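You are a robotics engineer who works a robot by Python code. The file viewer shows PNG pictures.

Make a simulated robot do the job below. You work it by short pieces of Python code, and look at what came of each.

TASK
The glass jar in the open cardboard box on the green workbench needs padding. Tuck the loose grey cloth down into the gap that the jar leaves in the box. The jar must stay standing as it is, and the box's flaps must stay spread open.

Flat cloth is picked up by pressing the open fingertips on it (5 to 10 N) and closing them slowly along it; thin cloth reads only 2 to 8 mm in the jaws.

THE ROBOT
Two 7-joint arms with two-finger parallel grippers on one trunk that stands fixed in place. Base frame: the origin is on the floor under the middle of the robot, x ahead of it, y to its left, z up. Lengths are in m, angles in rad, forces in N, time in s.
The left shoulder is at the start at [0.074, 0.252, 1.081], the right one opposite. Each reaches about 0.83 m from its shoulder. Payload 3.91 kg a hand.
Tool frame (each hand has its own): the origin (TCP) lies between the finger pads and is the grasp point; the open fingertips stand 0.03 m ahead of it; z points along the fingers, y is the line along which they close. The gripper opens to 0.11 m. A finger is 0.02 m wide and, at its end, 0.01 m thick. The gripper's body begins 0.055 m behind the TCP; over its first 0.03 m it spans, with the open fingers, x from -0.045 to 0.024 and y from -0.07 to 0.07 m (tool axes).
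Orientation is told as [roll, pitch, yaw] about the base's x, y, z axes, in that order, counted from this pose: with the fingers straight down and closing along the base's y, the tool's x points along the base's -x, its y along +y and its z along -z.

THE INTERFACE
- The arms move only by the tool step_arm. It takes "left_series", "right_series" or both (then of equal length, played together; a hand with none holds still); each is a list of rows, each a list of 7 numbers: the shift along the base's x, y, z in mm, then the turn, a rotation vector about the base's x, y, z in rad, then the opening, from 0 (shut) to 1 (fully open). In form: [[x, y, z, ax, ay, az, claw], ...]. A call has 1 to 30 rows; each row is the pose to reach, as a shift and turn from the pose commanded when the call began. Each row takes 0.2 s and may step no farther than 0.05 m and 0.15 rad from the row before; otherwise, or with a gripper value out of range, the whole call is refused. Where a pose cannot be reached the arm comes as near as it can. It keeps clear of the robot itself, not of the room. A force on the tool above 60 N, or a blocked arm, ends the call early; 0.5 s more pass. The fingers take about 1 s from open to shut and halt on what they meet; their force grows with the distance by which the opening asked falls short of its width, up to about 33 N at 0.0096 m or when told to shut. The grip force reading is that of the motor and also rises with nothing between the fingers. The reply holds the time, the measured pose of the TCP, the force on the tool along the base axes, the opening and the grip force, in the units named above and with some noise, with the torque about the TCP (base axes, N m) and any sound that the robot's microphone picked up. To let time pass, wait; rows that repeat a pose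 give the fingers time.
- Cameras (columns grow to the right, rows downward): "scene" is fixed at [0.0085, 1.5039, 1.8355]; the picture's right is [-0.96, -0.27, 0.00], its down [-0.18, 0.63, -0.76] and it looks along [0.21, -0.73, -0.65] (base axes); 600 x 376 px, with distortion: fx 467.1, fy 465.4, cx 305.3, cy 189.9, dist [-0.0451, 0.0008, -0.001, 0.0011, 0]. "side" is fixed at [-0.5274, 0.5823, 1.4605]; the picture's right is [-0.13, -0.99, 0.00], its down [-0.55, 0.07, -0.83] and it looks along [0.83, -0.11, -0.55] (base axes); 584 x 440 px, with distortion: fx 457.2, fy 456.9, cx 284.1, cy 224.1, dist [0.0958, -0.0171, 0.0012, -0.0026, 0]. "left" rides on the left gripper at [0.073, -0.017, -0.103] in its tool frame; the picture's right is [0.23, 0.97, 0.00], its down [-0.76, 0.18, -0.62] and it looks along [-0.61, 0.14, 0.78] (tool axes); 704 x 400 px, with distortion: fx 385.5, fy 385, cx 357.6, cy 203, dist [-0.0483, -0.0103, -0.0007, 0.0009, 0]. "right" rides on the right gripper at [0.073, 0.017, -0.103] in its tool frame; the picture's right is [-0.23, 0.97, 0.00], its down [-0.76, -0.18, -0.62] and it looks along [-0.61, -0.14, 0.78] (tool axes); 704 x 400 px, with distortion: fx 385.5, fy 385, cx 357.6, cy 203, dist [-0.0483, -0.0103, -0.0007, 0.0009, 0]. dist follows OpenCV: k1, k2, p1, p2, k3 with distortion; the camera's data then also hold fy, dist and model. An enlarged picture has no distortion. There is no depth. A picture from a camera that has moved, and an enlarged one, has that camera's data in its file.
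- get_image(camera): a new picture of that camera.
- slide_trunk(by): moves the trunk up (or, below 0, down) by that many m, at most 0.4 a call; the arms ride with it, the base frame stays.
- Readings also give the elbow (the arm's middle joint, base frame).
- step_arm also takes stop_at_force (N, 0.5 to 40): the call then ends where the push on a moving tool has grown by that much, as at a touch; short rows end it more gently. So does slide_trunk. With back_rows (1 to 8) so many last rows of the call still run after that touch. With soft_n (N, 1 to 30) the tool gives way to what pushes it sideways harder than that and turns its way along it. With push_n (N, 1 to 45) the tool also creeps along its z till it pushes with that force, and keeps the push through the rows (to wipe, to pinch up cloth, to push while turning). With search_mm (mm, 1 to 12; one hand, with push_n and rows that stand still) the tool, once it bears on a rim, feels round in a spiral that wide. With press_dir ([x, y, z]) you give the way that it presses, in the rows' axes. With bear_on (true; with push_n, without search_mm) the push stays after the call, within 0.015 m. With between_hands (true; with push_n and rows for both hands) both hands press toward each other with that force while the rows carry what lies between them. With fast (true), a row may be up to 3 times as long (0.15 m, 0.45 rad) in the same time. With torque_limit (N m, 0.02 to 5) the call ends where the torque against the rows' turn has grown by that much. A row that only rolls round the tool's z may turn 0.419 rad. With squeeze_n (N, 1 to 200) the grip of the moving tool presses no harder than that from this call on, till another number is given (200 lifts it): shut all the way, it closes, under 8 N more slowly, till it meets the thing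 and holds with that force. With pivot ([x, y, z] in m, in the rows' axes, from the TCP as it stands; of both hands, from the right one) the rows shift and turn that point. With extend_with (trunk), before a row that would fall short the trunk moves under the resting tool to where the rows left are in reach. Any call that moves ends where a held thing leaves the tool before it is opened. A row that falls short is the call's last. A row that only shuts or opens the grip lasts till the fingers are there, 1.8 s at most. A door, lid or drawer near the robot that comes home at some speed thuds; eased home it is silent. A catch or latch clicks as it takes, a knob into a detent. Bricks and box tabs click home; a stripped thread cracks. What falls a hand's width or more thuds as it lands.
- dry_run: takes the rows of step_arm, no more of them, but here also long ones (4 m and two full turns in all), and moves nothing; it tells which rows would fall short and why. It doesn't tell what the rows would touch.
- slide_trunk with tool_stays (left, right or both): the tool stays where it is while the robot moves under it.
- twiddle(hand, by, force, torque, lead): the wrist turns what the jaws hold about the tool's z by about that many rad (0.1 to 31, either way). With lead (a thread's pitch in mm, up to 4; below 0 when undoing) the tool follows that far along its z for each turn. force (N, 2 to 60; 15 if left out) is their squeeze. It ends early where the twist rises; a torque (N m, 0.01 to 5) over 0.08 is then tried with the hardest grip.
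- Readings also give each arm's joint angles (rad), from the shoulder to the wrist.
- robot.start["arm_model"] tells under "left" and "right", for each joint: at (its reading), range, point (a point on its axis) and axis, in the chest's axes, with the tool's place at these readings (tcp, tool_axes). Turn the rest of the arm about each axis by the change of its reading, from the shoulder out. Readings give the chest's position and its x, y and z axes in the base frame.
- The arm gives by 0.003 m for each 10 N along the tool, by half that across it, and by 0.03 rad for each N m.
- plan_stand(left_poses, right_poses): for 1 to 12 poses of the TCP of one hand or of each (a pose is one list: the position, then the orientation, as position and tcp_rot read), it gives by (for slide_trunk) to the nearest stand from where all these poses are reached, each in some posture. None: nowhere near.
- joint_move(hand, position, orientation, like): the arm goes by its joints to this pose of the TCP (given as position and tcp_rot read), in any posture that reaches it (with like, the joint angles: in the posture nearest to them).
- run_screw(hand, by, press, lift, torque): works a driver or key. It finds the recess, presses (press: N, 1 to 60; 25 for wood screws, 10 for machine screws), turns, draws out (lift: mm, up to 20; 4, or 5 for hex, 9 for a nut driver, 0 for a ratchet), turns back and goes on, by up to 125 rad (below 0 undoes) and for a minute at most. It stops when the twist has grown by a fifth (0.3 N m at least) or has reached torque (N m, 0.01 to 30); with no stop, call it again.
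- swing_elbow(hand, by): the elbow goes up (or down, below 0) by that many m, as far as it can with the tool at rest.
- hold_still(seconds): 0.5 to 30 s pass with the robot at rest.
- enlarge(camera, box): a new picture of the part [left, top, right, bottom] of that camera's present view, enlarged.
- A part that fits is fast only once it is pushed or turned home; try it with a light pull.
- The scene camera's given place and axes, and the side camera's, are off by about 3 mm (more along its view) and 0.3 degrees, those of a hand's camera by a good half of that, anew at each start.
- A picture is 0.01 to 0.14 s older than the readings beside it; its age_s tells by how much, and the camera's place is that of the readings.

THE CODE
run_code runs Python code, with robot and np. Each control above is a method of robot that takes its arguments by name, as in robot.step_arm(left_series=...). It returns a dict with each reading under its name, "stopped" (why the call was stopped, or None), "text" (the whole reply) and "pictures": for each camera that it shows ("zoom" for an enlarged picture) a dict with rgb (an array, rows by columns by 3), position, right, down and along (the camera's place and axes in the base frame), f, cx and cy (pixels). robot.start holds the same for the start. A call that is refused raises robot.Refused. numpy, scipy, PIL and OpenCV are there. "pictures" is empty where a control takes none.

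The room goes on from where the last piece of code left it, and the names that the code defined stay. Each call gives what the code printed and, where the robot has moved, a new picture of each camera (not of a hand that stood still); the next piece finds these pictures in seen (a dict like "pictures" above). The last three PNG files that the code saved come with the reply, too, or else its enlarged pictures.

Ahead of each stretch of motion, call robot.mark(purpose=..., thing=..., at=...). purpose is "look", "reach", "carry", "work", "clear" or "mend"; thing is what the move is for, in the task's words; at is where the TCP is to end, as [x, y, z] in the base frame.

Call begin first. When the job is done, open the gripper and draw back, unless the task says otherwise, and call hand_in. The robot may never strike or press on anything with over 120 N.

Request:
begin()

```text
The code runs in /workdir/runs/start0.
time: 0.0
left_position: [0.271, 0.3369, 1.1773]
left_tcp_rot: [0.0, -0.002, 0.001]
left_contact_force: [0.0, -0.2, 0.6]
left_ft_torque: [0.05, 0.02, 0.01]
left_gripper_width: 0.1101
left_grasp_force: 0.1
left_joint angles: [0.82, 2.126, 0.49, 2.154, -0.658, 1.817, -2.37]
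left_elbow: [0.0474, 0.529, 1.2694]
right_position: [0.4309, 0.0227, 1.155]
right_tcp_rot: [0.0, 0.0, 0.0]
right_contact_force: [-1.0, -0.7, -0.5]
right_ft_torque: [0.01, 0.0, -0.03]
right_gripper_width: 0.11
right_grasp_force: 0.3
right_joint angles: [2.503, 0.093, -1.236, 1.436, -1.206, 1.965, -1.656]
right_elbow: [0.3769, -0.2536, 1.2172]
trunk travel left (down, up): [-0.344, 0.17]
chest position: [0.0567, -0.001, 1.0911]
chest axes: [[0.8563, 0.0, -0.5165], [0.0, 1.0, 0.0], [0.5165, 0.0, 0.8563]]
at 0 s; pictures: scene, right, left, side
```

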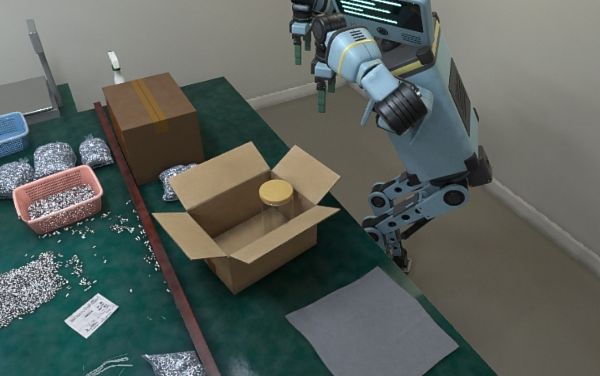

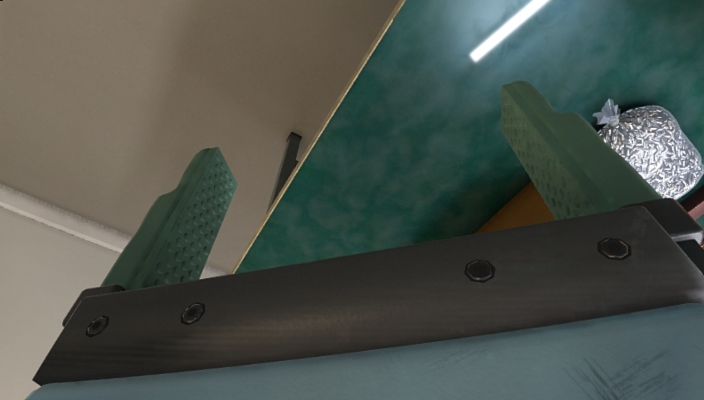

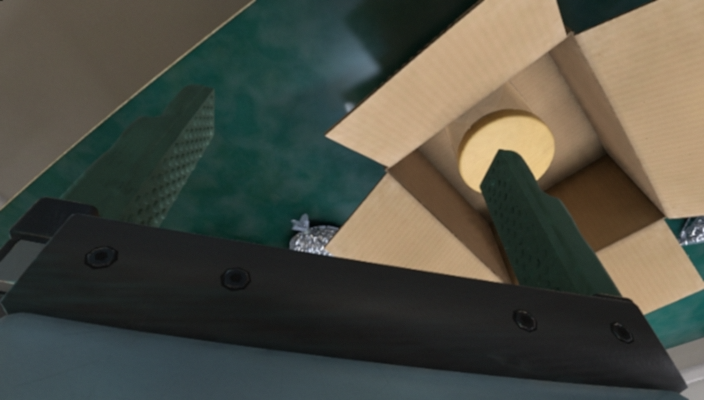

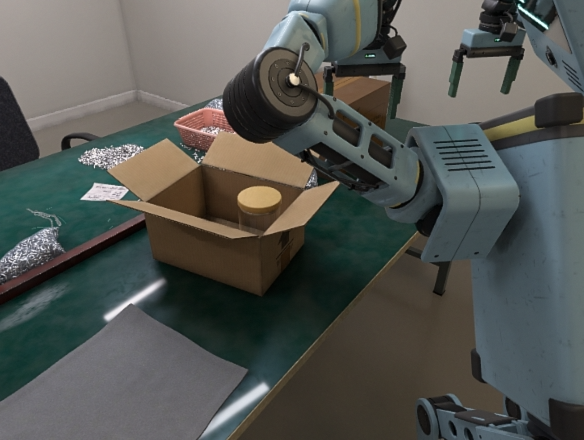

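```python
from PIL import Image
print(robot.start.keys())
for k,v in robot.start['pictures'].items():
    print(k,{a:b for a,b in v.items() if a!='rgb'})
print(robot.start['arm_model'])
z1=robot.enlarge(camera='scene',box=[140,130,350,300])
z2=robot.enlarge(camera='side',box=[100,120,350,310])
z3=robot.enlarge(camera='scene',box=[270,250,470,376])
for i,z in enumerate([z1,z2,z3]):
    p=z['pictures']['zoom']; print(p['rgb'].shape,{a:b for a,b in p.items() if a!='rgb'})
```

```text
dict_keys(['stopped', 'text', 'time', 'left_position', 'left_tcp_rot', 'left_contact_force', 'left_ft_torque', 'left_gripper_width', 'left_grasp_force', 'left_joint angles', 'left_elbow', 'right_position', 'right_tcp_rot', 'right_contact_force', 'right_ft_torque', 'right_gripper_width', 'right_grasp_force', 'right_joint angles', 'right_elbow', 'trunk travel left (down, up)', 'chest position', 'chest axes', 'pictures', 'arm_model'])
scene {'position': array([0.0085, 1.5039, 1.8355]), 'right': array([-0.9615, -0.2748,  0.    ]), 'down': array([-0.1798,  0.6288, -0.7565]), 'along': array([ 0.2079, -0.7273, -0.654 ]), 'f': 467.1, 'cx': 305.3, 'cy': 189.9, 'fy': 465.4, 'dist': array([-0.0451,  0.0008, -0.001 ,  0.0011,  0.    ]), 'model': 'radial', 'age_s': 0.049}
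right {'position': array([0.358 , 0.0378, 1.256 ]), 'right': array([ 0.2268,  0.974 , -0.0028]), 'down': array([ 0.7614, -0.1754,  0.6241]), 'along': array([ 0.6074, -0.1437, -0.7813]), 'f': 385.5, 'cx': 357.6, 'cy': 203.0, 'fy': 385.0, 'dist': array([-0.0483, -0.0103, -0.0007,  0.0009,  0.    ]), 'model': 'radial', 'age_s': 0.037}
left {'position': array([0.1977, 0.3194, 1.2792]), 'right': array([-0.2296,  0.9733, -0.0012]), 'down': array([0.7605, 0.1802, 0.6238]), 'along': array([ 0.6074,  0.1423, -0.7815]), 'f': 385.5, 'cx': 357.6, 'cy': 203.0, 'fy': 385.0, 'dist': array([-0.0483, -0.0103, -0.0007,  0.0009,  0.    ]), 'model': 'radial', 'age_s': 0.039}
side {'position': array([-0.5274,  0.5823,  1.4605]), 'right': array([-0.131 , -0.9914,  0.    ]), 'down': array([-0.5485,  0.0725, -0.833 ]), 'along': array([ 0.8258, -0.1092, -0.5533]), 'f': 457.2, 'cx': 284.1, 'cy': 224.1, 'fy': 456.9, 'dist': array([ 0.0958, -0.0171,  0.0012, -0.0026,  0.    ]), 'model': 'radial', 'age_s': 0.041}
{'left': {'at': [0.82083, 2.12511, 0.49061, 2.15391, -0.65712, 1.81706, -2.36981], 'range': [[-1.15192, 2.96706], [-0.40143, 2.56563], [-2.56563, 2.56563], [0.03491, 2.51327], [-2.86234, 2.86234], [-2.00713, 2.00713], [-3.00197, 3.00197]], 'point': [[0.02, 0.182, 0.0], [0.02, 0.252, 0.0], [-0.0185, 0.3369, 0.0358], [-0.099, 0.5275, 0.147], [-0.0574, 0.4783, 0.2271], [0.0406, 0.3373, 0.346], [0.0691, 0.3373, 0.2989]], 'axis': [[0.0, -1.0, 0.0], [0.6816, 0.0, 0.7317], [0.3852, -0.8502, -0.3588], [0.8699, 0.4643, -0.1663], [-0.4692, 0.6752, -0.5692], [0.5959, 0.7177, 0.3602], [-0.5177, 0.0004, 0.8556]], 'slides': [False, False, False, False, False, False, False], 'tcp': [0.139, 0.3372, 0.1834], 'tool_axes': [[-0.8556, -0.0015, -0.5177], [-0.0011, 1.0, -0.0011], [0.5177, -0.0004, -0.8556]]}, 'right':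 {'at': [2.50298, 0.09215, -1.23622, 1.43693, -1.20637, 1.96507, -1.65702], 'range': [[-1.15192, 2.96706], [-0.40143, 2.56563], [-2.56563, 2.56563], [0.03491, 2.51327], [-2.86234, 2.86234], [-2.00713, 2.00713], [-3.00197, 3.00197]], 'point': [[0.02, -0.182, 0.0], [0.02, -0.252, 0.0], [0.0793, -0.2612, 0.0798], [0.2112, -0.2544, 0.274], [0.2168, -0.1705, 0.3331], [0.1895, 0.0217, 0.4104], [0.218, 0.0217, 0.3633]], 'axis': [[0.0, -1.0, 0.0], [0.8029, 0.0, -0.5961], [0.5936, -0.092, 0.7995], [-0.7764, -0.3269, 0.5388], [-0.1307, 0.9199, 0.3698], [-0.8528, 0.086, -0.5151], [0.5171, 0.0, -0.856]], 'slides': [False, False, False, False, False, False, False], 'tcp': [0.2878, 0.0217, 0.2477], 'tool_axes': [[-0.856, -0.0002, -0.5171], [-0.0002, 1.0, -0.0001], [0.5171, 0.0, -0.856]]}}
(377, 600, 3) {'position': array([0.0085, 1.5039, 1.8355]), 'right': array([-0.9615, -0.2748,  0.    ]), 'down': array([-0.1798,  0.6288, -0.7565]), 'along': array([ 0.2079, -0.7273, -0.654 ]), 'f': 1021.8, 'cx': 433.5, 'cy': 132.2, 'age_s': 0.049}
(443, 584, 3) {'position': array([-0.5274,  0.5823,  1.4605]), 'right': array([-0.131 , -0.9914,  0.    ]), 'down': array([-0.5485,  0.0725, -0.833 ]), 'along': array([ 0.8258, -0.1092, -0.5533]), 'f': 1070.4, 'cx': 426.6, 'cy': 242.6, 'age_s': 0.041}
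(377, 600, 3) {'position': array([0.0085, 1.5039, 1.8355]), 'right': array([-0.9615, -0.2748,  0.    ]), 'down': array([-0.1798,  0.6288, -0.7565]), 'along': array([ 0.2079, -0.7273, -0.654 ]), 'f': 1363.6, 'cx': 108.6, 'cy': -176.4, 'age_s': 0.049}
at 0 s; pictures: 002_zoom.png, 003_zoom.png, 004_zoom.png
```

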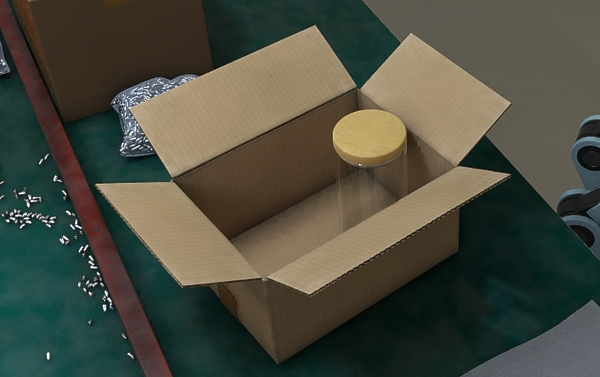

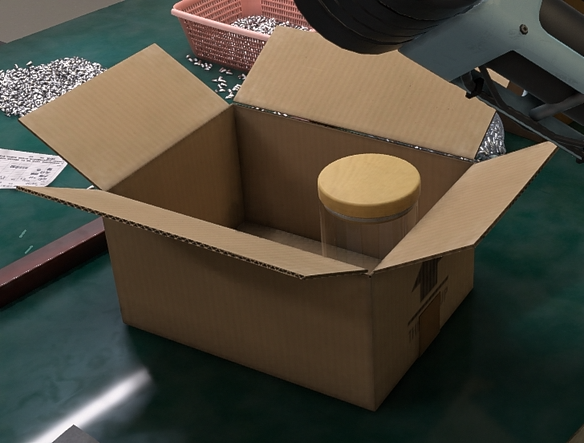

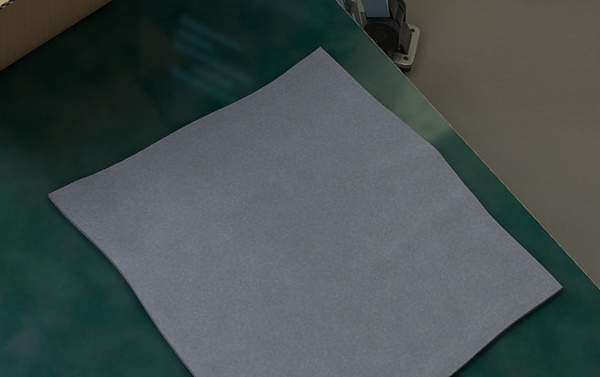

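```python
import cv2
np.set_printoptions(precision=4,suppress=True)
def ray(p,u,v):
    f=p['f'];fy=p.get('fy',f)
    if 'dist' in p:
        K=np.array([[f,0,p['cx']],[0,fy,p['cy']],[0,0,1]])
        x,y=cv2.undistortPoints(np.array([[[u,v]]],float),K,np.array(p['dist']))[0,0]
    else:
        x=(u-p['cx'])/f;y=(v-p['cy'])/fy
    d=np.array(p['along'])+x*np.array(p['right'])+y*np.array(p['down'])
    return np.array(p['position']),d/np.linalg.norm(d)
def tri(*obs):
    A=np.zeros((3,3));b=np.zeros(3);R=[ray(*o) for o in obs]
    for o,d in R:
        M=np.eye(3)-np.outer(d,d);A+=M;b+=M@o
    X=np.linalg.solve(A,b)
    return X,[round(float(np.linalg.norm(np.cross(X-o,d))),4) for o,d in R]
def onz(p,u,v,z):
    o,d=ray(p,u,v);return o+d*(z-o[2])/d[2]
def proj(p,X):
    X=np.atleast_2d(np.array(X,float))-p['position']
    c=np.stack([X@p['right'],X@p['down'],X@p['along']],1)
    f=p['f'];fy=p.get('fy',f)
    K=np.array([[f,0,p['cx']],[0,fy,p['cy']],[0,0,1]])
    return cv2.projectPoints(c,np.zeros(3),np.zeros(3),K,np.array(p.get('dist',np.zeros(5)),float))[0][:,0]
A=z1['pictures']['zoom'];B=z2['pictures']['zoom'];C=z3['pictures']['zoom']
S=robot.start['pictures']
pts={'rim_far_right':((172,179),(233,103),(386,170)),
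'rim_near_right':((358,89),(476,160),None),
'rim_near_left':((457,167),(371,273),None),
'rim_far_left':((265,278),(104,194),None),
'lid':((369,132),(369,177),None),
'bot_far_left':((279,364),(125,323),None),
'bot_near_left':((458,251),(376,410),None),
'flapN_l':((511,103),(475,244),None),
'flapN_r':((412,33),(557,144),None),
'flapL_n':((510,176),(304,277),None),
'flapL_f':((309,294),(17,187),None),
'flapF_l':((182,286),(19,119),None),
'flapF_r':((96,184),(155,43),None),
'flapR_f':((130,109),(277,26),None),
}
P={}
for k,(a,b,c) in pts.items():
    P[k],e=tri((A,*a),(B,*b));print(k,P[k],e)
print(tri((C,321,47),(S['side'],248,370)))
print(tri((C,49,195),(S['side'],132,304)))
z4=robot.enlarge(camera='side',box=[0,280,290,440])
```

```text
rim_far_right [0.6087 0.6581 0.9104] [0.0017, 0.0017]
rim_near_right [0.4386 0.4044 0.9084] [0.0043, 0.0043]
rim_near_left [0.2546 0.5296 0.9071] [0.0012, 0.0012]
rim_far_left [0.424  0.7822 0.9085] [0.0011, 0.0011]
lid [0.3811 0.5201 0.932 ] [0.002, 0.002]
bot_far_left [0.4218 0.7864 0.7472] [0.0017, 0.0017]
bot_near_left [0.2509 0.5303 0.7451] [0.0022, 0.0022]
flapN_l [0.2026 0.446  0.9645] [0.0019, 0.0019]
flapN_r [0.3756 0.3327 0.9632] [0.0029, 0.0029]
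flapL_n [0.1718 0.5889 0.9662] [0.0016, 0.0016]
flapL_f [0.3407 0.8386 0.9702] [0.0008, 0.0008]
flapF_l [0.4821 0.8631 0.9673] [0.0019, 0.0019]
flapF_r [0.6584 0.7427 0.9673] [0.0025, 0.0025]
flapR_f [0.6881 0.6023 0.9686] [0.0024, 0.0024]
(array([0.0484, 0.5743, 0.7514]), [0.0, 0.0])
(array([0.2631, 0.8156, 0.7484]), [0.0008, 0.0008])
at 0 s; pictures: 005_zoom.png
```

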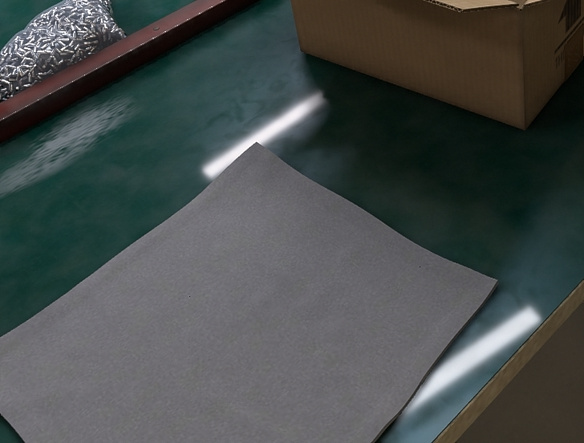

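```python
D=z4['pictures']['zoom']
c1=onz(C,321,47,0.75);c2=onz(C,49,195,0.75);c3=onz(C,562,288,0.75)
print(c1,c2,c3,np.linalg.norm(c2-c1),np.linalg.norm(c3-c1),(c2+c3)/2)
print(tri((C,321,47),(D,497,280)),tri((C,49,195),(D,257,142)))
for uv in [(437,150),(120,272),(193,376),(450,376),(200,122)]: print(uv,onz(C,*uv,0.75))
print('lid',np.linalg.norm(onz(A,333,133,0.932)-onz(A,406,133,0.932)),np.linalg.norm(onz(B,318,179,0.932)-onz(B,420,179,0.932)))
bc=np.mean([P[k] for k in P if k.startswith('rim')],0)
u=(P['rim_far_right']+P['rim_far_left']-P['rim_near_right']-P['rim_near_left'])/2;u[2]=0;L=np.linalg.norm(u);u/=L
w=(P['rim_far_left']+P['rim_near_left']-P['rim_near_right']-P['rim_far_right'])/2;w[2]=0;W=np.linalg.norm(w);w/=W
print(bc,u,w,L,W,np.degrees(np.arctan2(u[1],u[0])))
for k in P: print(k,np.array([(P[k]-bc)@u,(P[k]-bc)@w,P[k][2]]))
print('table edge',onz(C,345,10,0.745),onz(C,599,288,0.745))
z5=robot.enlarge(camera='left',box=[320,0,704,320])
```

```text
[0.0485 0.5731 0.75  ] [0.2621 0.8173 0.75  ] [-0.1975  0.7841  0.75  ] 0.3244383489346025 0.32413887457973667 [0.0323 0.8007 0.75  ]
(array([0.0486, 0.5745, 0.752 ]), [0.0003, 0.0003]) (array([0.2627, 0.8169, 0.7511]), [0.0012, 0.0012])
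(437, 150) [-0.0782  0.6681  0.75  ]
(120, 272) [0.1777 0.8752 0.75  ]
(193, 376) [0.0939 0.9506 0.75  ]
(450, 376) [-0.1109  0.892   0.75  ]
(200, 122) [0.1464 0.6984 0.75  ]
lid 0.09860833951831788 0.0999640076637259
[0.4315 0.5936 0.9086] [0.557  0.8305 0.    ] [-0.8283  0.5603  0.    ] 0.3047502869107607 0.2225352484744609 56.150912234757314
rim_far_right [ 0.1523 -0.1107  0.9104]
rim_near_right [-0.1532 -0.1119  0.9084]
rim_near_left [-0.1516  0.1107  0.9071]
rim_far_left [0.1525 0.1119 0.9085]
lid [-0.0891  0.0006  0.932 ]
bot_far_left [0.1547 0.1161 0.7472]
bot_near_left [-0.1531  0.1141  0.7451]
flapN_l [-0.25    0.107   0.9645]
flapN_r [-0.2478 -0.0999  0.9632]
flapL_n [-0.1485  0.2124  0.9662]
flapL_f [0.1529 0.2124 0.9702]
flapF_l [0.2521 0.1091 0.9673]
flapF_r [ 0.2502 -0.1044  0.9673]
flapR_f [ 0.1502 -0.2077  0.9686]
table edge [0.0324 0.5119 0.745 ] [-0.2297  0.7719  0.745 ]
at 0 s; pictures: 006_zoom.png
```

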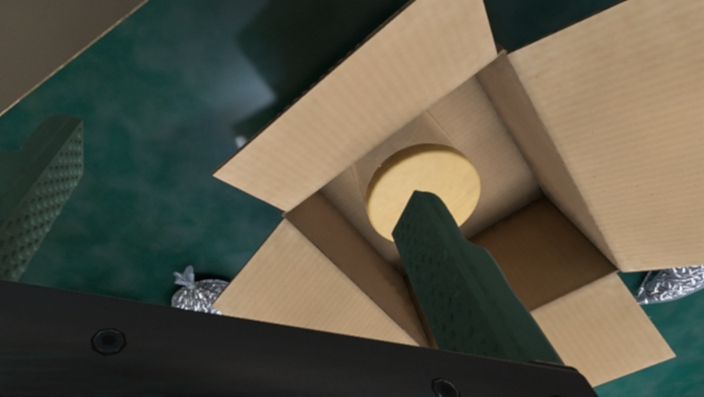

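```python
g1=robot.enlarge(camera='side',box=[300,0,540,130])
g2=robot.enlarge(camera='scene',box=[270,0,400,120])
gap=bc+0.056*u
print(gap)
for yc,yb in [(-0.71,-0.59),(0.85,0.98)]:
    r=robot.plan_stand(left_poses=[[0.032,0.80,0.775,0,0,yc],[0.032,0.80,1.2,0,0,yc],[gap[0],gap[1],1.25,0,0,yb],[gap[0],gap[1],0.80,0,0,yb]])
    print(r['text'])
    p0=np.array(robot.start['left_position'])
    rows=[list((np.array(p)-p0)*1000)+[0,0,y,1] for p,y in [([0.032,0.8,0.95],yc),([0.032,0.8,0.775],yc),([0.032,0.8,1.2],yc),([gap[0],gap[1],1.25],yb),([gap[0],gap[1],0.8],yb)]]
    print(robot.dry_run(left_series=rows)['text'])
```

```text
[0.4627 0.6401 0.9086]
by: None
left hand would fall short: row 1, 2, 3, 4, 5 (row 1: joint 6, 7 at its end (1 is at the shoulder); short by 0.394 m and 0.489 rad; another posture of the arm reaches the last pose; with extend_with the robot looks for a place from which the rows are in reach)
by: None
left hand would fall short: row 1, 2, 3, 4 (row 1: joint 6, 7 at its end (1 is at the shoulder); short by 0.162 m and 0.244 rad; another posture of the arm reaches the last pose; with extend_with the robot looks for a place from which the rows are in reach)
at 0 s; pictures: scene, side, 007_zoom.png, 008_zoom.png
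```

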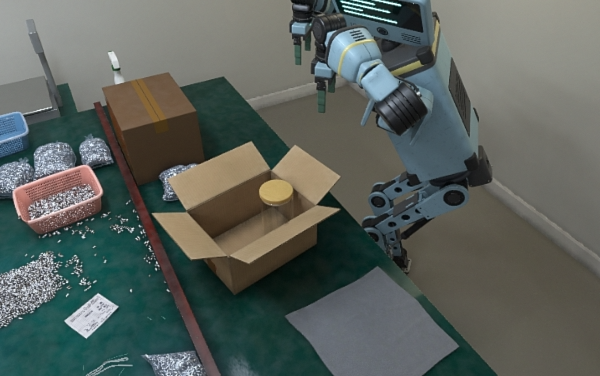

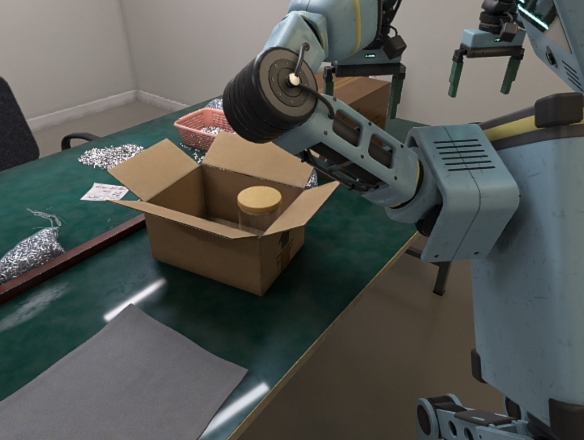

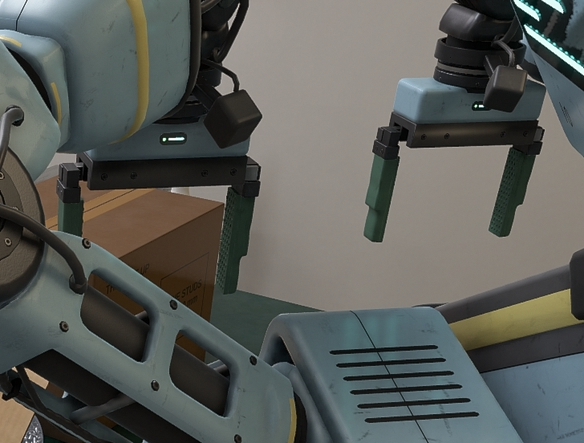

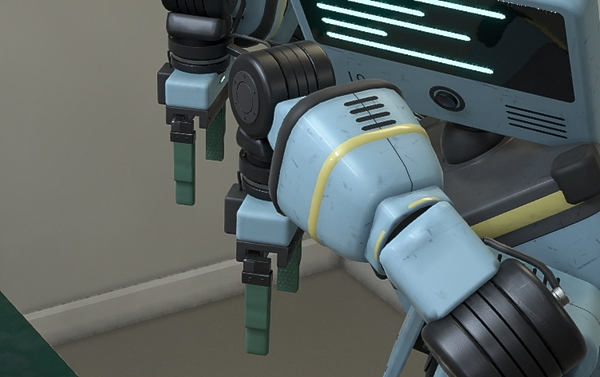

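```python
from scipy.spatial.transform import Rotation as Rot
from scipy.optimize import least_squares
M=robot.start['arm_model']['left']
q_at=np.array(M['at']);rng=np.array(M['range']);PT=np.array(M['point']);AX=np.array(M['axis']);AX/=np.linalg.norm(AX,axis=1)[:,None]
cp=np.array(robot.start['chest position']);CA=np.array(robot.start['chest axes']).T
R0=np.diag([-1.,1,-1])
def rod(a,t):
    K=np.array([[0,-a[2],a[1]],[a[2],0,-a[0]],[-a[1],a[0],0]]);return np.eye(3)+np.sin(t)*K+(1-np.cos(t))*K@K
def fk(q,cp_=None,CA_=None):
    R=(CA if CA_ is None else CA_).copy();t=(cp if cp_ is None else cp_).copy();pts=[]
    for i in range(7):
        pts.append(R@PT[i]+t)
        Ri=rod(AX[i],q[i]-q_at[i]);t=t+R@(PT[i]-Ri@PT[i]);R=R@Ri
    return R@np.array(M['tcp'])+t,R@np.array(M['tool_axes']).T,np.array(pts)
def Rt(rpy): return Rot.from_euler('xyz',rpy).as_matrix()@R0
print(fk(q_at))
def ik(p,R,q0,reg=0.003):
    def f(q):
        a,b,_=fk(q);return np.r_[a-p,0.3*Rot.from_matrix(b@R.T).as_rotvec(),reg*(q-q0)]
    s=least_squares(f,np.clip(q0,rng[:,0]+.02,rng[:,1]-.02),bounds=(rng[:,0]+.01,rng[:,1]-.01),max_nfev=60)
    return s.x,np.linalg.norm(s.fun[:6])
rs=np.random.RandomState(0)
for name,p,y in [('cloth',[0.032,0.8,0.775],0.85),('up',[0.1,0.72,1.2],0.85),('over',[gap[0],gap[1],1.2],0.98),('in',[gap[0],gap[1],0.81],0.98)]:
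    print(name)
    sol=[]
    for i in range(14):
        q,e=ik(np.array(p),Rt([0,0,y]),q_at if i==0 else rs.uniform(rng[:,0],rng[:,1]))
        if e<0.004: sol.append(q);print('  ',q.round(2),fk(q)[2][3].round(2),round(e,4))
    print(robot.plan_stand(left_poses=[list(p)+[0,0,y]])['text'])
```

```text
(array([0.2705, 0.3362, 1.1764]), array([[-1.    , -0.0015,  0.0014],
       [-0.0015,  1.    , -0.0004],
       [-0.0014, -0.0004, -1.    ]]), array([[0.0738, 0.181 , 1.0808],
       [0.0738, 0.251 , 1.0808],
       [0.0593, 0.3359, 1.1313],
       [0.0479, 0.5265, 1.2681],
       [0.1248, 0.4773, 1.3152],
       [0.2702, 0.3363, 1.3664],
       [0.2703, 0.3363, 1.3114]]))
cloth
   [ 1.3   2.01 -1.94  1.2  -0.59  0.81  2.68] [-0.01  0.56  1.16] 0.0001
   [-1.    2.03 -1.19  1.2  -1.74 -1.19 -1.43] [0.2  0.56 1.07] 0.0002
   [2.96 1.21 1.72 1.2  0.8  0.88 1.9 ] [0.14 0.57 1.15] 0.0001
   [-0.06  0.79  1.47  1.2   0.7  -1.85 -0.4 ] [-0.04  0.51  0.9 ] 0.0001
   [ 1.61  1.    1.98  1.2  -1.32 -1.5  -1.41] [0.21 0.55 0.99] 0.0001
   [-0.3   1.94 -1.38  1.2  -2.26 -0.91 -1.28] [0.15 0.57 1.14] 0.0001
   [ 1.16  0.9   1.91  1.2  -0.88 -1.77 -1.27] [0.17 0.53 0.92] 0.0002
   [ 0.25  1.92 -1.59  1.2   0.45  0.78  2.08] [0.1  0.57 1.16] 0.0001
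by: -0.1
up
   [2.82 0.71 0.77 1.2  1.16 2.   1.78] [0.24 0.48 1.25] 0.0001
   [2.9  0.65 0.86 1.2  1.04 1.91 1.83] [0.24 0.47 1.27] 0.0001
   [ 1.34  2.35 -0.67  1.2   1.98 -2.    0.03] [-0.07  0.5   1.25] 0.0002
   [2.82 0.71 0.77 1.2  1.16 2.   1.78] [0.24 0.48 1.25] 0.0003
   [ 1.34  2.35 -0.67  1.2   1.99 -2.    0.03] [-0.07  0.5   1.25] 0.0001
   [ 2.86  0.67  0.82  1.2  -2.05 -1.95 -1.34] [0.24 0.48 1.26] 0.0002
by: 0.1
over
   [-0.02  2.36  0.31  0.58 -0.88  1.9  -2.68] [0.23 0.48 1.27] 0.0004
   [2.7  0.38 1.34 0.61 1.23 2.   2.99] [0.32 0.4  1.25] 0.0021
   [-0.02  2.54 -0.32  0.58 -0.3   1.8  -2.85] [0.24 0.45 1.29] 0.0003
   [-0.09  2.27  0.72  0.58  1.93 -2.    0.52] [0.23 0.49 1.25] 0.0005
   [-0.09  2.27  0.72  0.58  1.93 -2.    0.52] [0.23 0.49 1.25] 0.0005
   [2.7  0.38 1.34 0.61 1.23 2.   2.99] [0.32 0.4  1.25] 0.0021
   [-0.02  2.54 -0.33  0.58  2.85 -1.79  0.29] [0.24 0.45 1.29] 0.0005
by: 0.1
in
   [ 1.1   1.21 -0.39  1.24 -1.92  1.65 -2.34] [0.17 0.56 0.99] 0.0002
   [2.33 0.3  2.11 1.24 1.14 1.09 2.75] [0.38 0.37 1.13] 0.0001
   [ 1.01  1.02 -0.02  1.24 -2.22  1.83 -2.44] [0.18 0.53 0.94] 0.0001
   [ 2.24  1.35 -2.    1.24  1.7  -1.29  0.84] [0.17 0.57 1.08] 0.0002
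   [ 2.62  1.27 -2.56  1.24 -1.25  1.16 -2.33] [0.19 0.56 1.11] 0.0001
   [ 2.08  0.2   1.8   1.24 -1.62 -1.35 -0.46] [0.39 0.35 1.06] 0.0001
   [-0.42  2.43 -0.39  1.24 -0.05  0.78 -2.92] [0.29 0.48 1.2 ] 0.0001
   [-0.34  2.19 -0.08  1.24  2.5  -0.87  0.57] [0.24 0.52 1.18] 0.0001
   [1.9  0.18 1.56 1.24 1.78 1.55 2.7 ] [0.39 0.34 1.01] 0.0001
   [ 1.06  0.79  0.29  1.24  0.52 -2.    0.5 ] [0.21 0.49 0.9 ] 0.0002
   [ 1.01  0.98  0.04  1.24  0.86 -1.87  0.67] [0.18 0.53 0.93] 0.0002
by: -0.1
at 0 s; pictures: scene, side
```

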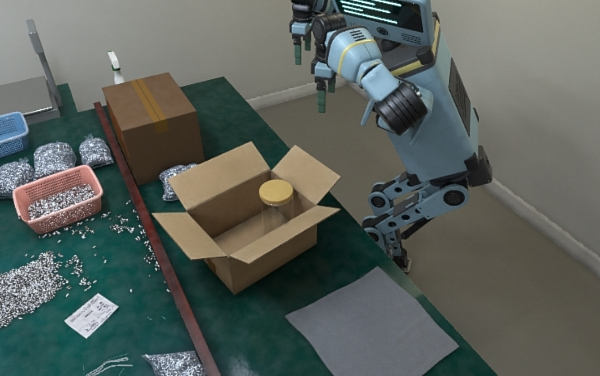

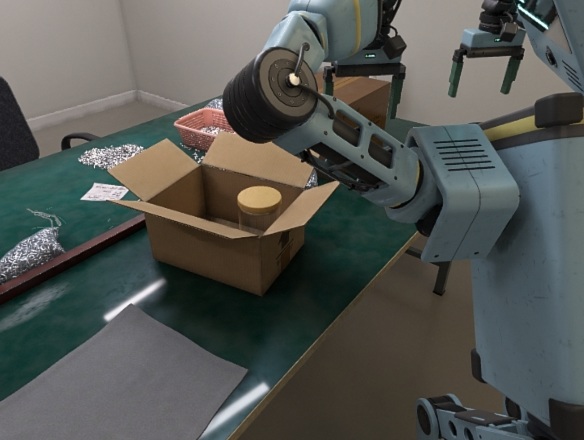

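```python
def sim(wps,q0=q_at,n=8,show=True):
    q=q0.copy();p,R,_=fk(q)
    for (pp,rpy) in wps:
        R2=Rt(rpy);rv=Rot.from_matrix(R2@R.T).as_rotvec();em=0
        for s in np.linspace(0,1,n+1)[1:]:
            q,e=ik(p+(np.array(pp)-p)*s,Rot.from_rotvec(rv*s).as_matrix()@R,q);em=max(em,e)
        p,R=np.array(pp),R2
        if show: print(np.round(pp,3),np.round(rpy,2),q.round(2),fk(q)[2][3].round(2),round(em,4))
    return q
for yc,yb in [(2.43,2.55),(1.64,1.77),(1.64,0.98)]:
    wps=[([0.16,0.58,1.12],[0,0,yc*0.55]),([0.05,0.78,0.98],[0,0,yc*0.95]),([0.032,0.8,0.775],[0,0,yc]),([0.032,0.8,1.05],[0,0,yc]),([0.1,0.78,1.22],[0,0,yc]),([gap[0],gap[1],1.22],[0,0,yb]),([gap[0],gap[1],1.0],[0,0,yb]),([gap[0],gap[1],0.81],[0,0,yb])]
    sim(wps)
    rows=[list((np.array(p)-p0)*1000)+[0,0,y[2],1] for p,y in wps]
    print(robot.dry_run(left_series=rows)['text'])
```

```text
[0.16 0.58 1.12] [0.   0.   1.34] [ 1.7   2.33 -0.73  1.95 -1.08  1.93 -1.98] [-0.11  0.51  1.19] 0.0
[0.05 0.78 0.98] [0.   0.   2.31] [ 1.8   2.3  -1.33  1.35 -1.37  1.62 -1.75] [-0.11  0.52  1.15] 0.0
[0.032 0.8   0.775] [0.   0.   2.43] [ 2.11  2.19 -1.96  1.2  -1.42  1.21 -1.73] [-0.1   0.54  1.07] 0.0
[0.032 0.8   1.05 ] [0.   0.   2.43] [ 1.65  2.26 -1.14  1.13 -1.34  1.75 -1.76] [-0.09  0.52  1.18] 0.0
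[0.1  0.78 1.22] [0.   0.   2.43] [ 0.98  2.26 -0.61  0.68 -1.11  2.   -1.86] [0.01 0.52 1.27] 0.0
[0.463 0.64  1.22 ] [0.   0.   2.55] [-0.12  2.48  0.02  0.35 -0.57  1.96 -1.26] [0.26 0.46 1.27] 0.0002
[0.463 0.64  1.   ] [0.   0.   2.55] [ 0.1   2.26 -0.14  1.21 -0.72  1.28 -0.97] [0.19 0.51 1.26] 0.0001
[0.463 0.64  0.81 ] [0.   0.   2.55] [-0.33  2.15 -0.01  1.24 -0.74  0.9  -0.96] [0.23 0.53 1.17] 0.0
every row is in reach
[0.16 0.58 1.12] [0.  0.  0.9] [ 1.74  2.3  -0.72  1.95 -1.1   1.97 -2.39] [-0.11  0.51  1.18] 0.0
[0.05 0.78 0.98] [0.   0.   1.56] [ 1.87  2.29 -1.32  1.35 -1.43  1.67 -2.49] [-0.11  0.52  1.14] 0.0
[0.032 0.8   0.775] [0.   0.   1.64] [ 2.19  2.2  -1.95  1.2  -1.49  1.26 -2.51] [-0.1   0.54  1.06] 0.0
[0.032 0.8   1.05 ] [0.   0.   1.64] [ 1.72  2.24 -1.11  1.13 -1.41  1.8  -2.54] [-0.09  0.53  1.16] 0.0
[0.1  0.78 1.22] [0.   0.   1.64] [ 0.98  2.26 -0.61  0.68 -1.11  2.   -2.65] [0.01 0.52 1.27] 0.0
[0.463 0.64  1.22 ] [0.   0.   1.77] [-0.12  2.48  0.02  0.35 -0.57  1.96 -2.04] [0.26 0.46 1.27] 0.0002
[0.463 0.64  1.   ] [0.   0.   1.77] [ 0.1   2.26 -0.14  1.21 -0.71  1.28 -1.75] [0.19 0.51 1.26] 0.0001
[0.463 0.64  0.81 ] [0.   0.   1.77] [-0.33  2.15 -0.01  1.24 -0.74  0.9  -1.74] [0.23 0.53 1.17] 0.0
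every row is in reach
[0.16 0.58 1.12] [0.  0.  0.9] [ 1.74  2.3  -0.72  1.95 -1.1   1.97 -2.39] [-0.11  0.51  1.18] 0.0
[0.05 0.78 0.98] [0.   0.   1.56] [ 1.87  2.29 -1.32  1.35 -1.43  1.67 -2.49] [-0.11  0.52  1.14] 0.0
[0.032 0.8   0.775] [0.   0.   1.64] [ 2.19  2.2  -1.95  1.2  -1.49  1.26 -2.51] [-0.1   0.54  1.06] 0.0
[0.032 0.8   1.05 ] [0.   0.   1.64] [ 1.72  2.24 -1.11  1.13 -1.41  1.8  -2.54] [-0.09  0.53  1.16] 0.0
[0.1  0.78 1.22] [0.   0.   1.64] [ 0.98  2.26 -0.61  0.68 -1.11  2.   -2.65] [0.01 0.52 1.27] 0.0
[0.463 0.64  1.22 ] [0.   0.   0.98] [-0.12  2.46  0.11  0.35 -0.65  1.97 -2.82] [0.26 0.46 1.27] 0.0002
[0.463 0.64  1.   ] [0.   0.   0.98] [ 0.11  2.2  -0.06  1.21 -0.82  1.32 -2.49] [0.18 0.52 1.25] 0.0001
[0.463 0.64  0.81 ] [0.   0.   0.98] [-0.34  2.1   0.06  1.24 -0.83  0.94 -2.48] [0.22 0.54 1.17] 0.0
every row is in reach
at 0 s; pictures: scene, side
```

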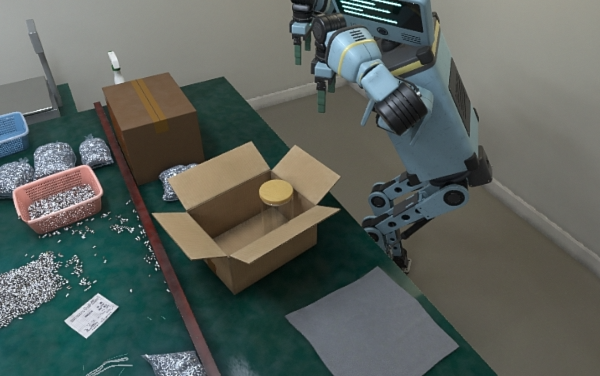

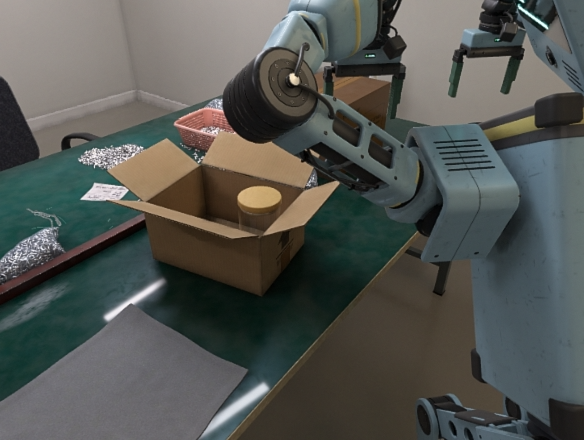

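```python
from scipy.interpolate import PchipInterpolator
st={'p':np.array(robot.start['left_position']),'R':Rot.from_euler('xyz',robot.start['left_tcp_rot'])}
def upd(r):
    st['p']=np.array(r['left_position']);st['R']=Rot.from_euler('xyz',r['left_tcp_rot']);st['r']=r
    print('\n'.join(l for l in r['text'].split('\n') if not l.startswith('right')));return r
def path(wps,n,g0,ease=True):
    X=[np.r_[0,0,0,0,0,0,g0]]
    for p,rpy,g in wps:
        X.append(np.r_[(np.array(p)-st['p'])*1000,(Rot.from_euler('xyz',rpy)*st['R'].inv()).as_rotvec(),g])
    X=np.array(X,float);d=np.diff(X,axis=0)
    s=np.r_[0,np.cumsum(np.maximum(np.maximum(np.linalg.norm(d[:,:3],axis=1)/50,np.linalg.norm(d[:,3:6],axis=1)/0.15),1e-3))]
    v=np.ones(n)
    if ease and n>=6: v[:2]=[0.4,0.8];v[-3:]=[0.85,0.6,0.3]
    rows=PchipInterpolator(s,X)(np.cumsum(v)/v.sum()*s[-1]);rows[:,6]=np.clip(rows[:,6],0,1)
    dd=np.diff(np.vstack([X[0],rows]),axis=0)
    print('max step',np.linalg.norm(dd[:,:3],axis=1).max(),np.linalg.norm(dd[:,3:6],axis=1).max())
    return rows.tolist()
rows=path([([0.16,0.58,1.12],[0,0,1.3],0.95),([0.05,0.775,0.97],[0,0,2.25],0.9),([0.032,0.797,0.80],[0,0,2.43],0.9)],23,1)
d=robot.dry_run(left_series=rows);print(d['text'])
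if 'every row' in d['text']:
    robot.mark(purpose='reach',thing='grey cloth',at=[0.032,0.797,0.778])
    r=upd(robot.step_arm(left_series=rows))
```

```text
max step 43.984767500179075 0.1531912429933411
every row is in reach
Traceback (most recent call last):
  File "code7", line 23, in <module>
    r=upd(robot.step_arm(left_series=rows))
          ~~~~~~~~~~~~~~^^^^^^^^^^^^^^^^^^
Refused: row 13 steps farther than a row can; nothing moved
at 0 s; pictures: scene, side
```

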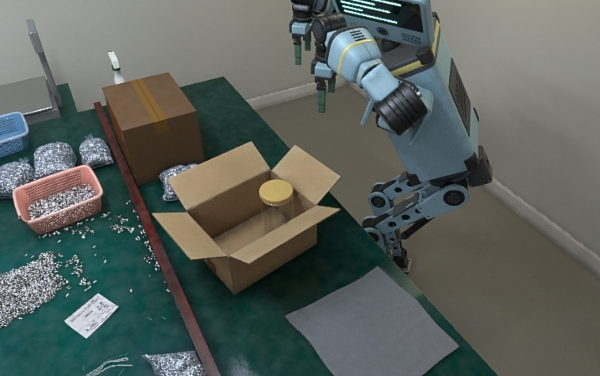

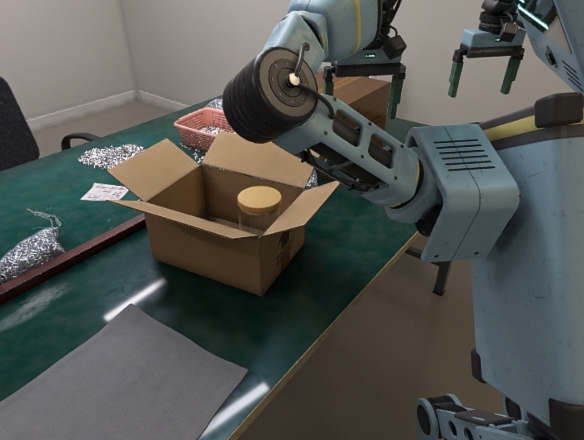

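```python
rows=path([([0.16,0.58,1.12],[0,0,1.3],0.95),([0.05,0.775,0.97],[0,0,2.25],0.9),([0.032,0.797,0.80],[0,0,2.43],0.9)],25,1)
robot.mark(purpose='reach',thing='grey cloth',at=[0.032,0.797,0.778])
r=upd(robot.step_arm(left_series=rows))
```

```text
max step 41.16416663687444 0.14039324605367784
time: 5.5
left_position: [0.0336, 0.7965, 0.7993]
left_tcp_rot: [-0.001, 0.003, 2.425]
left_contact_force: [0.4, -0.5, -0.2]
left_ft_torque: [0.05, -0.01, 0.02]
left_gripper_width: 0.101
left_grasp_force: 0.1
left_joint angles: [1.906, 2.183, -1.888, 1.246, -1.278, 1.155, -1.737]
left_elbow: [-0.0904, 0.5414, 1.1039]
left joints allow a turn about the tool's z of: [1.222, -5.76]
trunk travel left (down, up): [-0.344, 0.17]
chest position: [0.0565, -0.0003, 1.0901]
chest axes: [[0.856, 0.0, -0.5171], [0.0, 1.0, 0.0], [0.5171, 0.0, 0.856]]
at 6 s; pictures: scene, left, side
```

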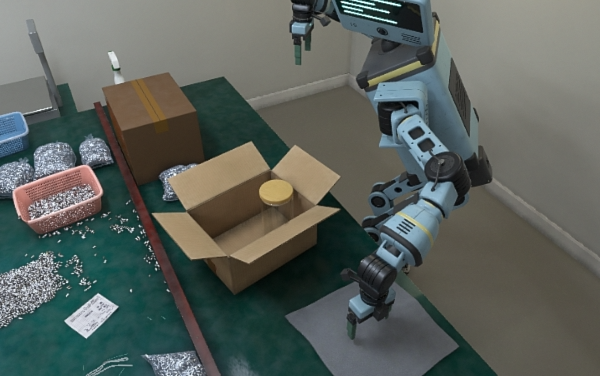

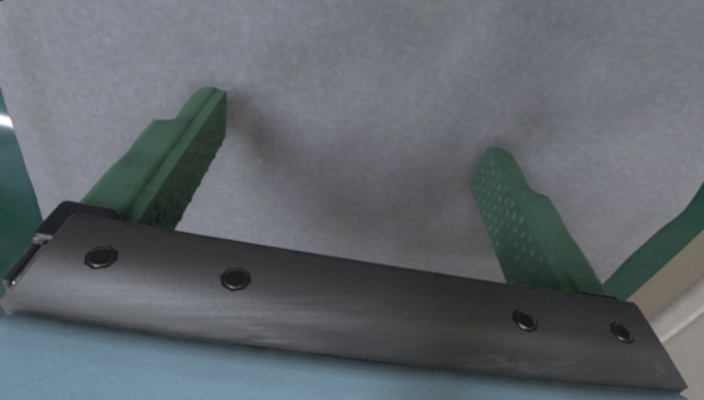

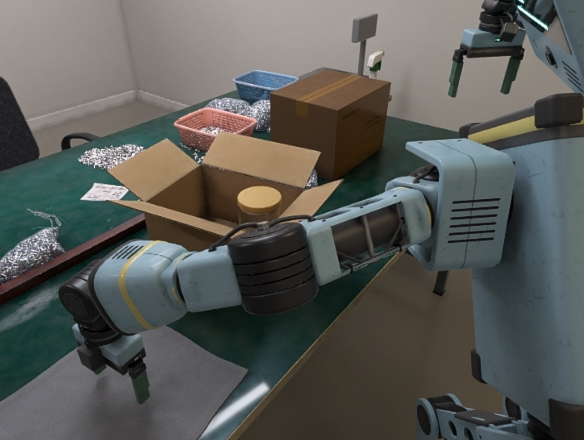

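```python
r=upd(robot.step_arm(left_series=[[0,0,-z,0,0,0,0.9] for z in [5,10,14,17,19,21,23,25,27,29,31,33]],stop_at_force=4))
if r['stopped']:
    robot.mark(purpose='work',thing='grey cloth',at=list(st['p']))
    gs=list(np.linspace(0.9,0,15)[1:])+[0,0]
    r=upd(robot.step_arm(left_series=[[0,0,0,0,0,0,0.9]]*2+[[0,0,0,0,0,0,float(g)] for g in gs],push_n=7))
```

```text
time: 7.2
left_position: [0.0315, 0.7974, 0.7842]
left_tcp_rot: [0.0, 0.003, 2.435]
left_contact_force: [0.2, -0.2, 1.5]
left_ft_torque: [-0.02, -0.02, 0.02]
left_gripper_width: 0.0988
left_grasp_force: 0.1
left_joint angles: [1.927, 2.168, -1.941, 1.229, -1.267, 1.121, -1.738]
left_elbow: [-0.0887, 0.5427, 1.1009]
left joints allow a turn about the tool's z of: [1.222, -5.76]
trunk travel left (down, up): [-0.344, 0.17]
chest position: [0.0565, -0.0005, 1.09]
chest axes: [[0.856, 0.0001, -0.517], [0.0, 1.0, 0.0002], [0.517, -0.0002, 0.856]]
stopped in row 6 (left hand): the force on the tool changed by as much as was asked; the commanded pose now lies on the row's line, as far along as the tool got
time: 12.1
left_position: [0.032, 0.7977, 0.7823]
left_tcp_rot: [0.0, -0.005, 2.434]
left_contact_force: [-0.9, 1.5, 6.1]
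left_mean force: [-0.25, -0.06, 6.78]
left_ft_torque: [-0.01, 0.0, -0.04]
left_gripper_width: 0.006
left_grasp_force: 23.5
left_joint angles: [1.92, 2.164, -1.944, 1.232, -1.271, 1.112, -1.731]
left_elbow: [-0.0832, 0.5404, 1.1021]
left joints allow a turn about the tool's z of: [1.222, -5.76]
trunk travel left (down, up): [-0.344, 0.17]
chest position: [0.0558, -0.0001, 1.0902]
chest axes: [[0.856, 0.0003, -0.517], [0.0, 1.0, 0.0006], [0.517, -0.0005, 0.856]]
at 12 s; pictures: scene, left, side
```

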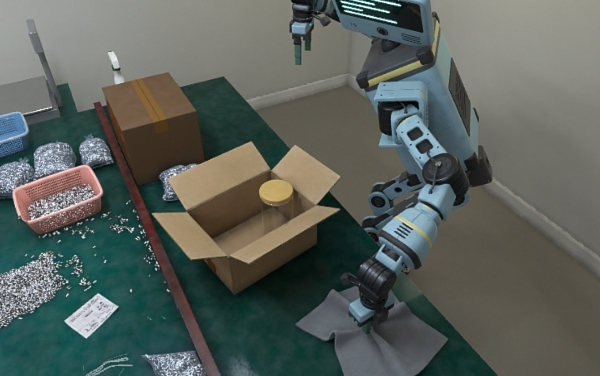

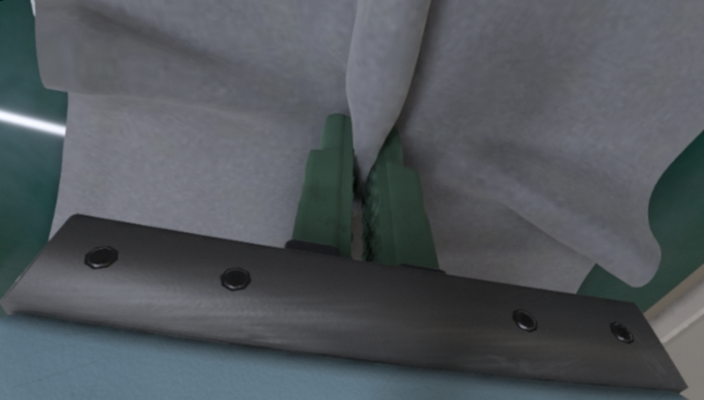

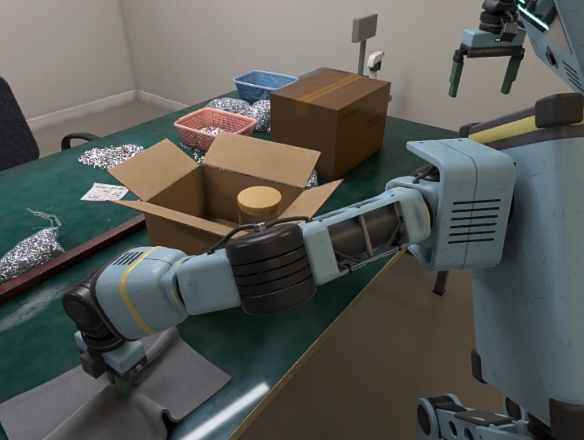

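```python
robot.mark(purpose='carry',thing='grey cloth',at=[gap[0],gap[1],0.84])
rows=path([([0.034,0.795,0.98],[0,0,2.435],0),([0.11,0.765,1.19],[0,0,2.46],0)],14,0)
d=robot.dry_run(left_series=rows);print(d['text'])
if 'every row' in d['text']:
    r=upd(robot.step_arm(left_series=rows))
```

```text
max step 36.57987570333168 0.0050327910768304274
every row is in reach
time: 15.4
left_position: [0.11, 0.7638, 1.1869]
left_tcp_rot: [-0.002, 0.002, 2.456]
left_contact_force: [0.0, 0.3, -1.6]
left_ft_torque: [0.0, -0.03, -0.01]
left_gripper_width: 0.0056
left_grasp_force: 21.1
left_joint angles: [1.131, 2.325, -0.756, 0.976, -1.04, 1.883, -1.679]
left_elbow: [-0.0264, 0.5098, 1.2687]
left joints allow a turn about the tool's z of: [1.396, -5.585]
trunk travel left (down, up): [-0.344, 0.17]
chest position: [0.0565, 0.0005, 1.0907]
chest axes: [[0.8559, -0.0001, -0.5171], [0.0, 1.0, 0.0], [0.5171, 0.0, 0.8559]]
at 15 s; pictures: scene, left, side
```

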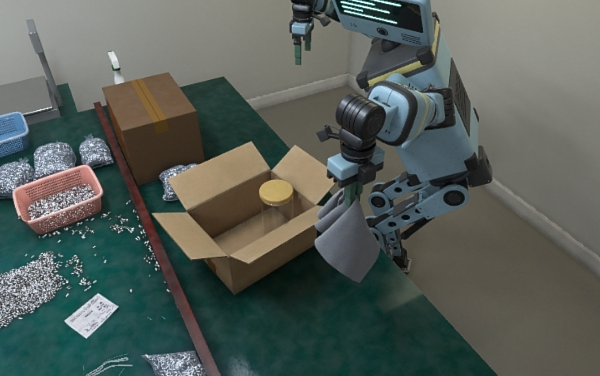

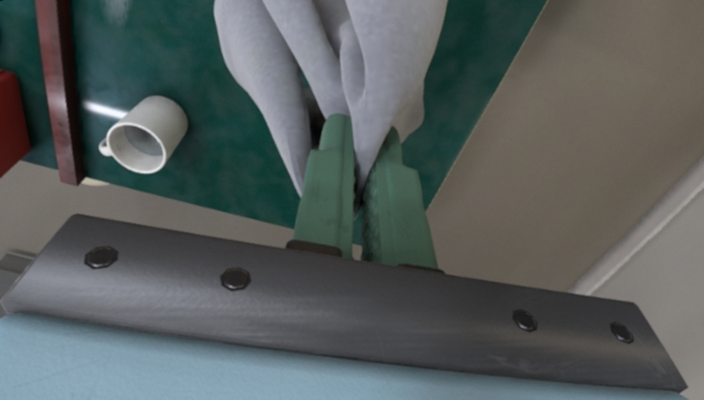

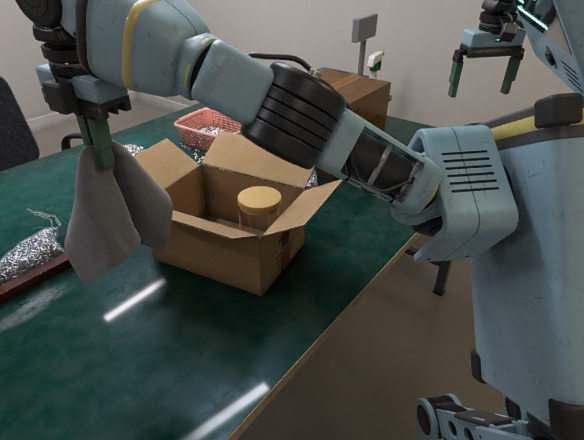

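```python
E=robot.enlarge(camera='scene',box=[270,170,430,290])['pictures']['zoom']
F=robot.enlarge(camera='side',box=[20,120,240,300])['pictures']['zoom']
```

```text
at 18 s; pictures: 034_zoom.png, 035_zoom.png
```

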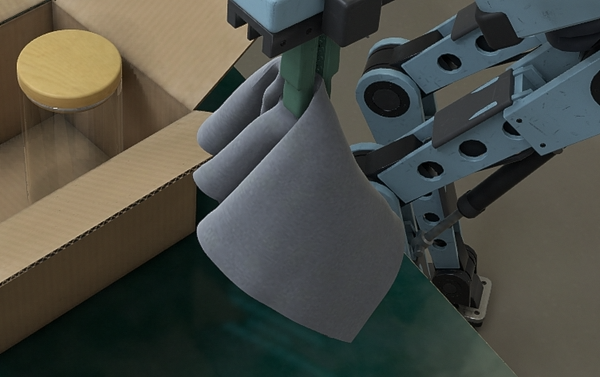

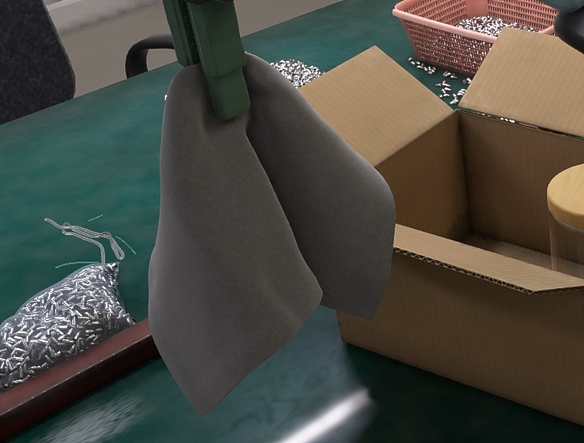

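```python
X,e=tri((E,351,342),(F,200,416));print(X,e,X-st['p'])
ty=np.array([np.sin(2.456),-np.cos(2.456),0]);tx=np.array([np.cos(2.456),np.sin(2.456),0]) # future u,w
def rel(X): d=X-st['p'];return np.array([d@ty,d@tx,d[2]])
print(rel(X))
for nm,p,uv,z in [('F',F,(372,319),0.985),('F',F,(395,205),1.06),('F',F,(322,295),1.04),('F',F,(148,300),1.04),('E',E,(197,235),1.04),('E',E,(194,178),1.03),('E',E,(197,140),1.04),('E',E,(404,245),1.04)]:
    print(nm,uv,rel(onz(p,*uv,z)))
print(rel(tri((E,404,250),(F,322,298))[0]),tri((E,404,250),(F,322,298))[1])
Lc=seen['left']
for uv in [(214,15),(235,80),(447,5),(423,115)]: print(uv,rel(onz(Lc,*uv,1.04)))
```

```text
[0.0597 0.8071 0.9684] [0.0004, 0.0004] [-0.0503  0.0433 -0.2185]
[ 0.0017  0.0663 -0.2185]
F (372, 319) [-0.0365 -0.0552 -0.2019]
F (395, 205) [-0.0375 -0.0915 -0.1269]
F (322, 295) [-0.0499 -0.0071 -0.1469]
F (148, 300) [ 0.0401  0.055  -0.1469]
E (197, 235) [ 0.0725 -0.0335 -0.1469]
E (194, 178) [ 0.0341 -0.0903 -0.1569]
E (197, 140) [ 0.0136 -0.115  -0.1469]
E (404, 245) [-0.0459  0.0607 -0.1469]
[-0.0615  0.0282 -0.1523] [0.0284, 0.0284]
(214, 15) [ 0.0901 -0.0009 -0.1469]
(235, 80) [ 0.0755  0.0379 -0.1469]
(447, 5) [-0.0463 -0.0379 -0.1469]
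(423, 115) [-0.0556  0.0338 -0.1469]
at 18 s; pictures: none, as the robot has not moved
```

```python
def B_(a,b,z): 
    p=bc+a*u+b*w;p[2]=z;return p
def inbox(X): return np.array([(X-bc)@u,(X-bc)@w,X[2]])
print(inbox(st['p']))
rows=path([(B_(-0.01,0.29,1.218),[0,0,2.48],0),(B_(0.042,0.07,1.215),[0,0,2.54],0),(B_(0.048,0.02,1.195),[0,0,2.55],0),(B_(0.048,0.015,1.15),[0,0,2.55],0)],16,0)
d=robot.dry_run(left_series=rows);print(d['text'])
if 'every row' in d['text']:
    robot.mark(purpose='carry',thing='grey cloth',at=list(B_(0.048,0.015,1.15)))
    r=upd(robot.step_arm(left_series=rows))
    E=robot.enlarge(camera='scene',box=[140,110,350,300])['pictures']['zoom']
    F=robot.enlarge(camera='side',box=[100,60,350,280])['pictures']['zoom']
```

```text
[-0.0377  0.3617  1.1869]
max step 31.104024524946826 0.008466756506101842
every row is in reach
time: 22.7
left_position: [0.4433, 0.6437, 1.1518]
left_tcp_rot: [0.0, 0.004, 2.546]
left_contact_force: [-0.2, -1.3, -1.8]
left_ft_torque: [-0.02, 0.01, -0.02]
left_gripper_width: 0.0055
left_grasp_force: 21.1
left_joint angles: [0.199, 2.381, -0.105, 0.937, -0.656, 1.644, -1.084]
left_elbow: [0.1852, 0.484, 1.2952]
left joints allow a turn about the tool's z of: [2.094, -4.189]
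trunk travel left (down, up): [-0.344, 0.17]
chest position: [0.0566, 0.0006, 1.0907]
chest axes: [[0.8559, -0.0001, -0.5171], [0.0, 1.0, -0.0001], [0.5171, 0.0001, 0.8559]]
at 23 s; pictures: scene, left, side, 038_zoom.png, 039_zoom.png
```

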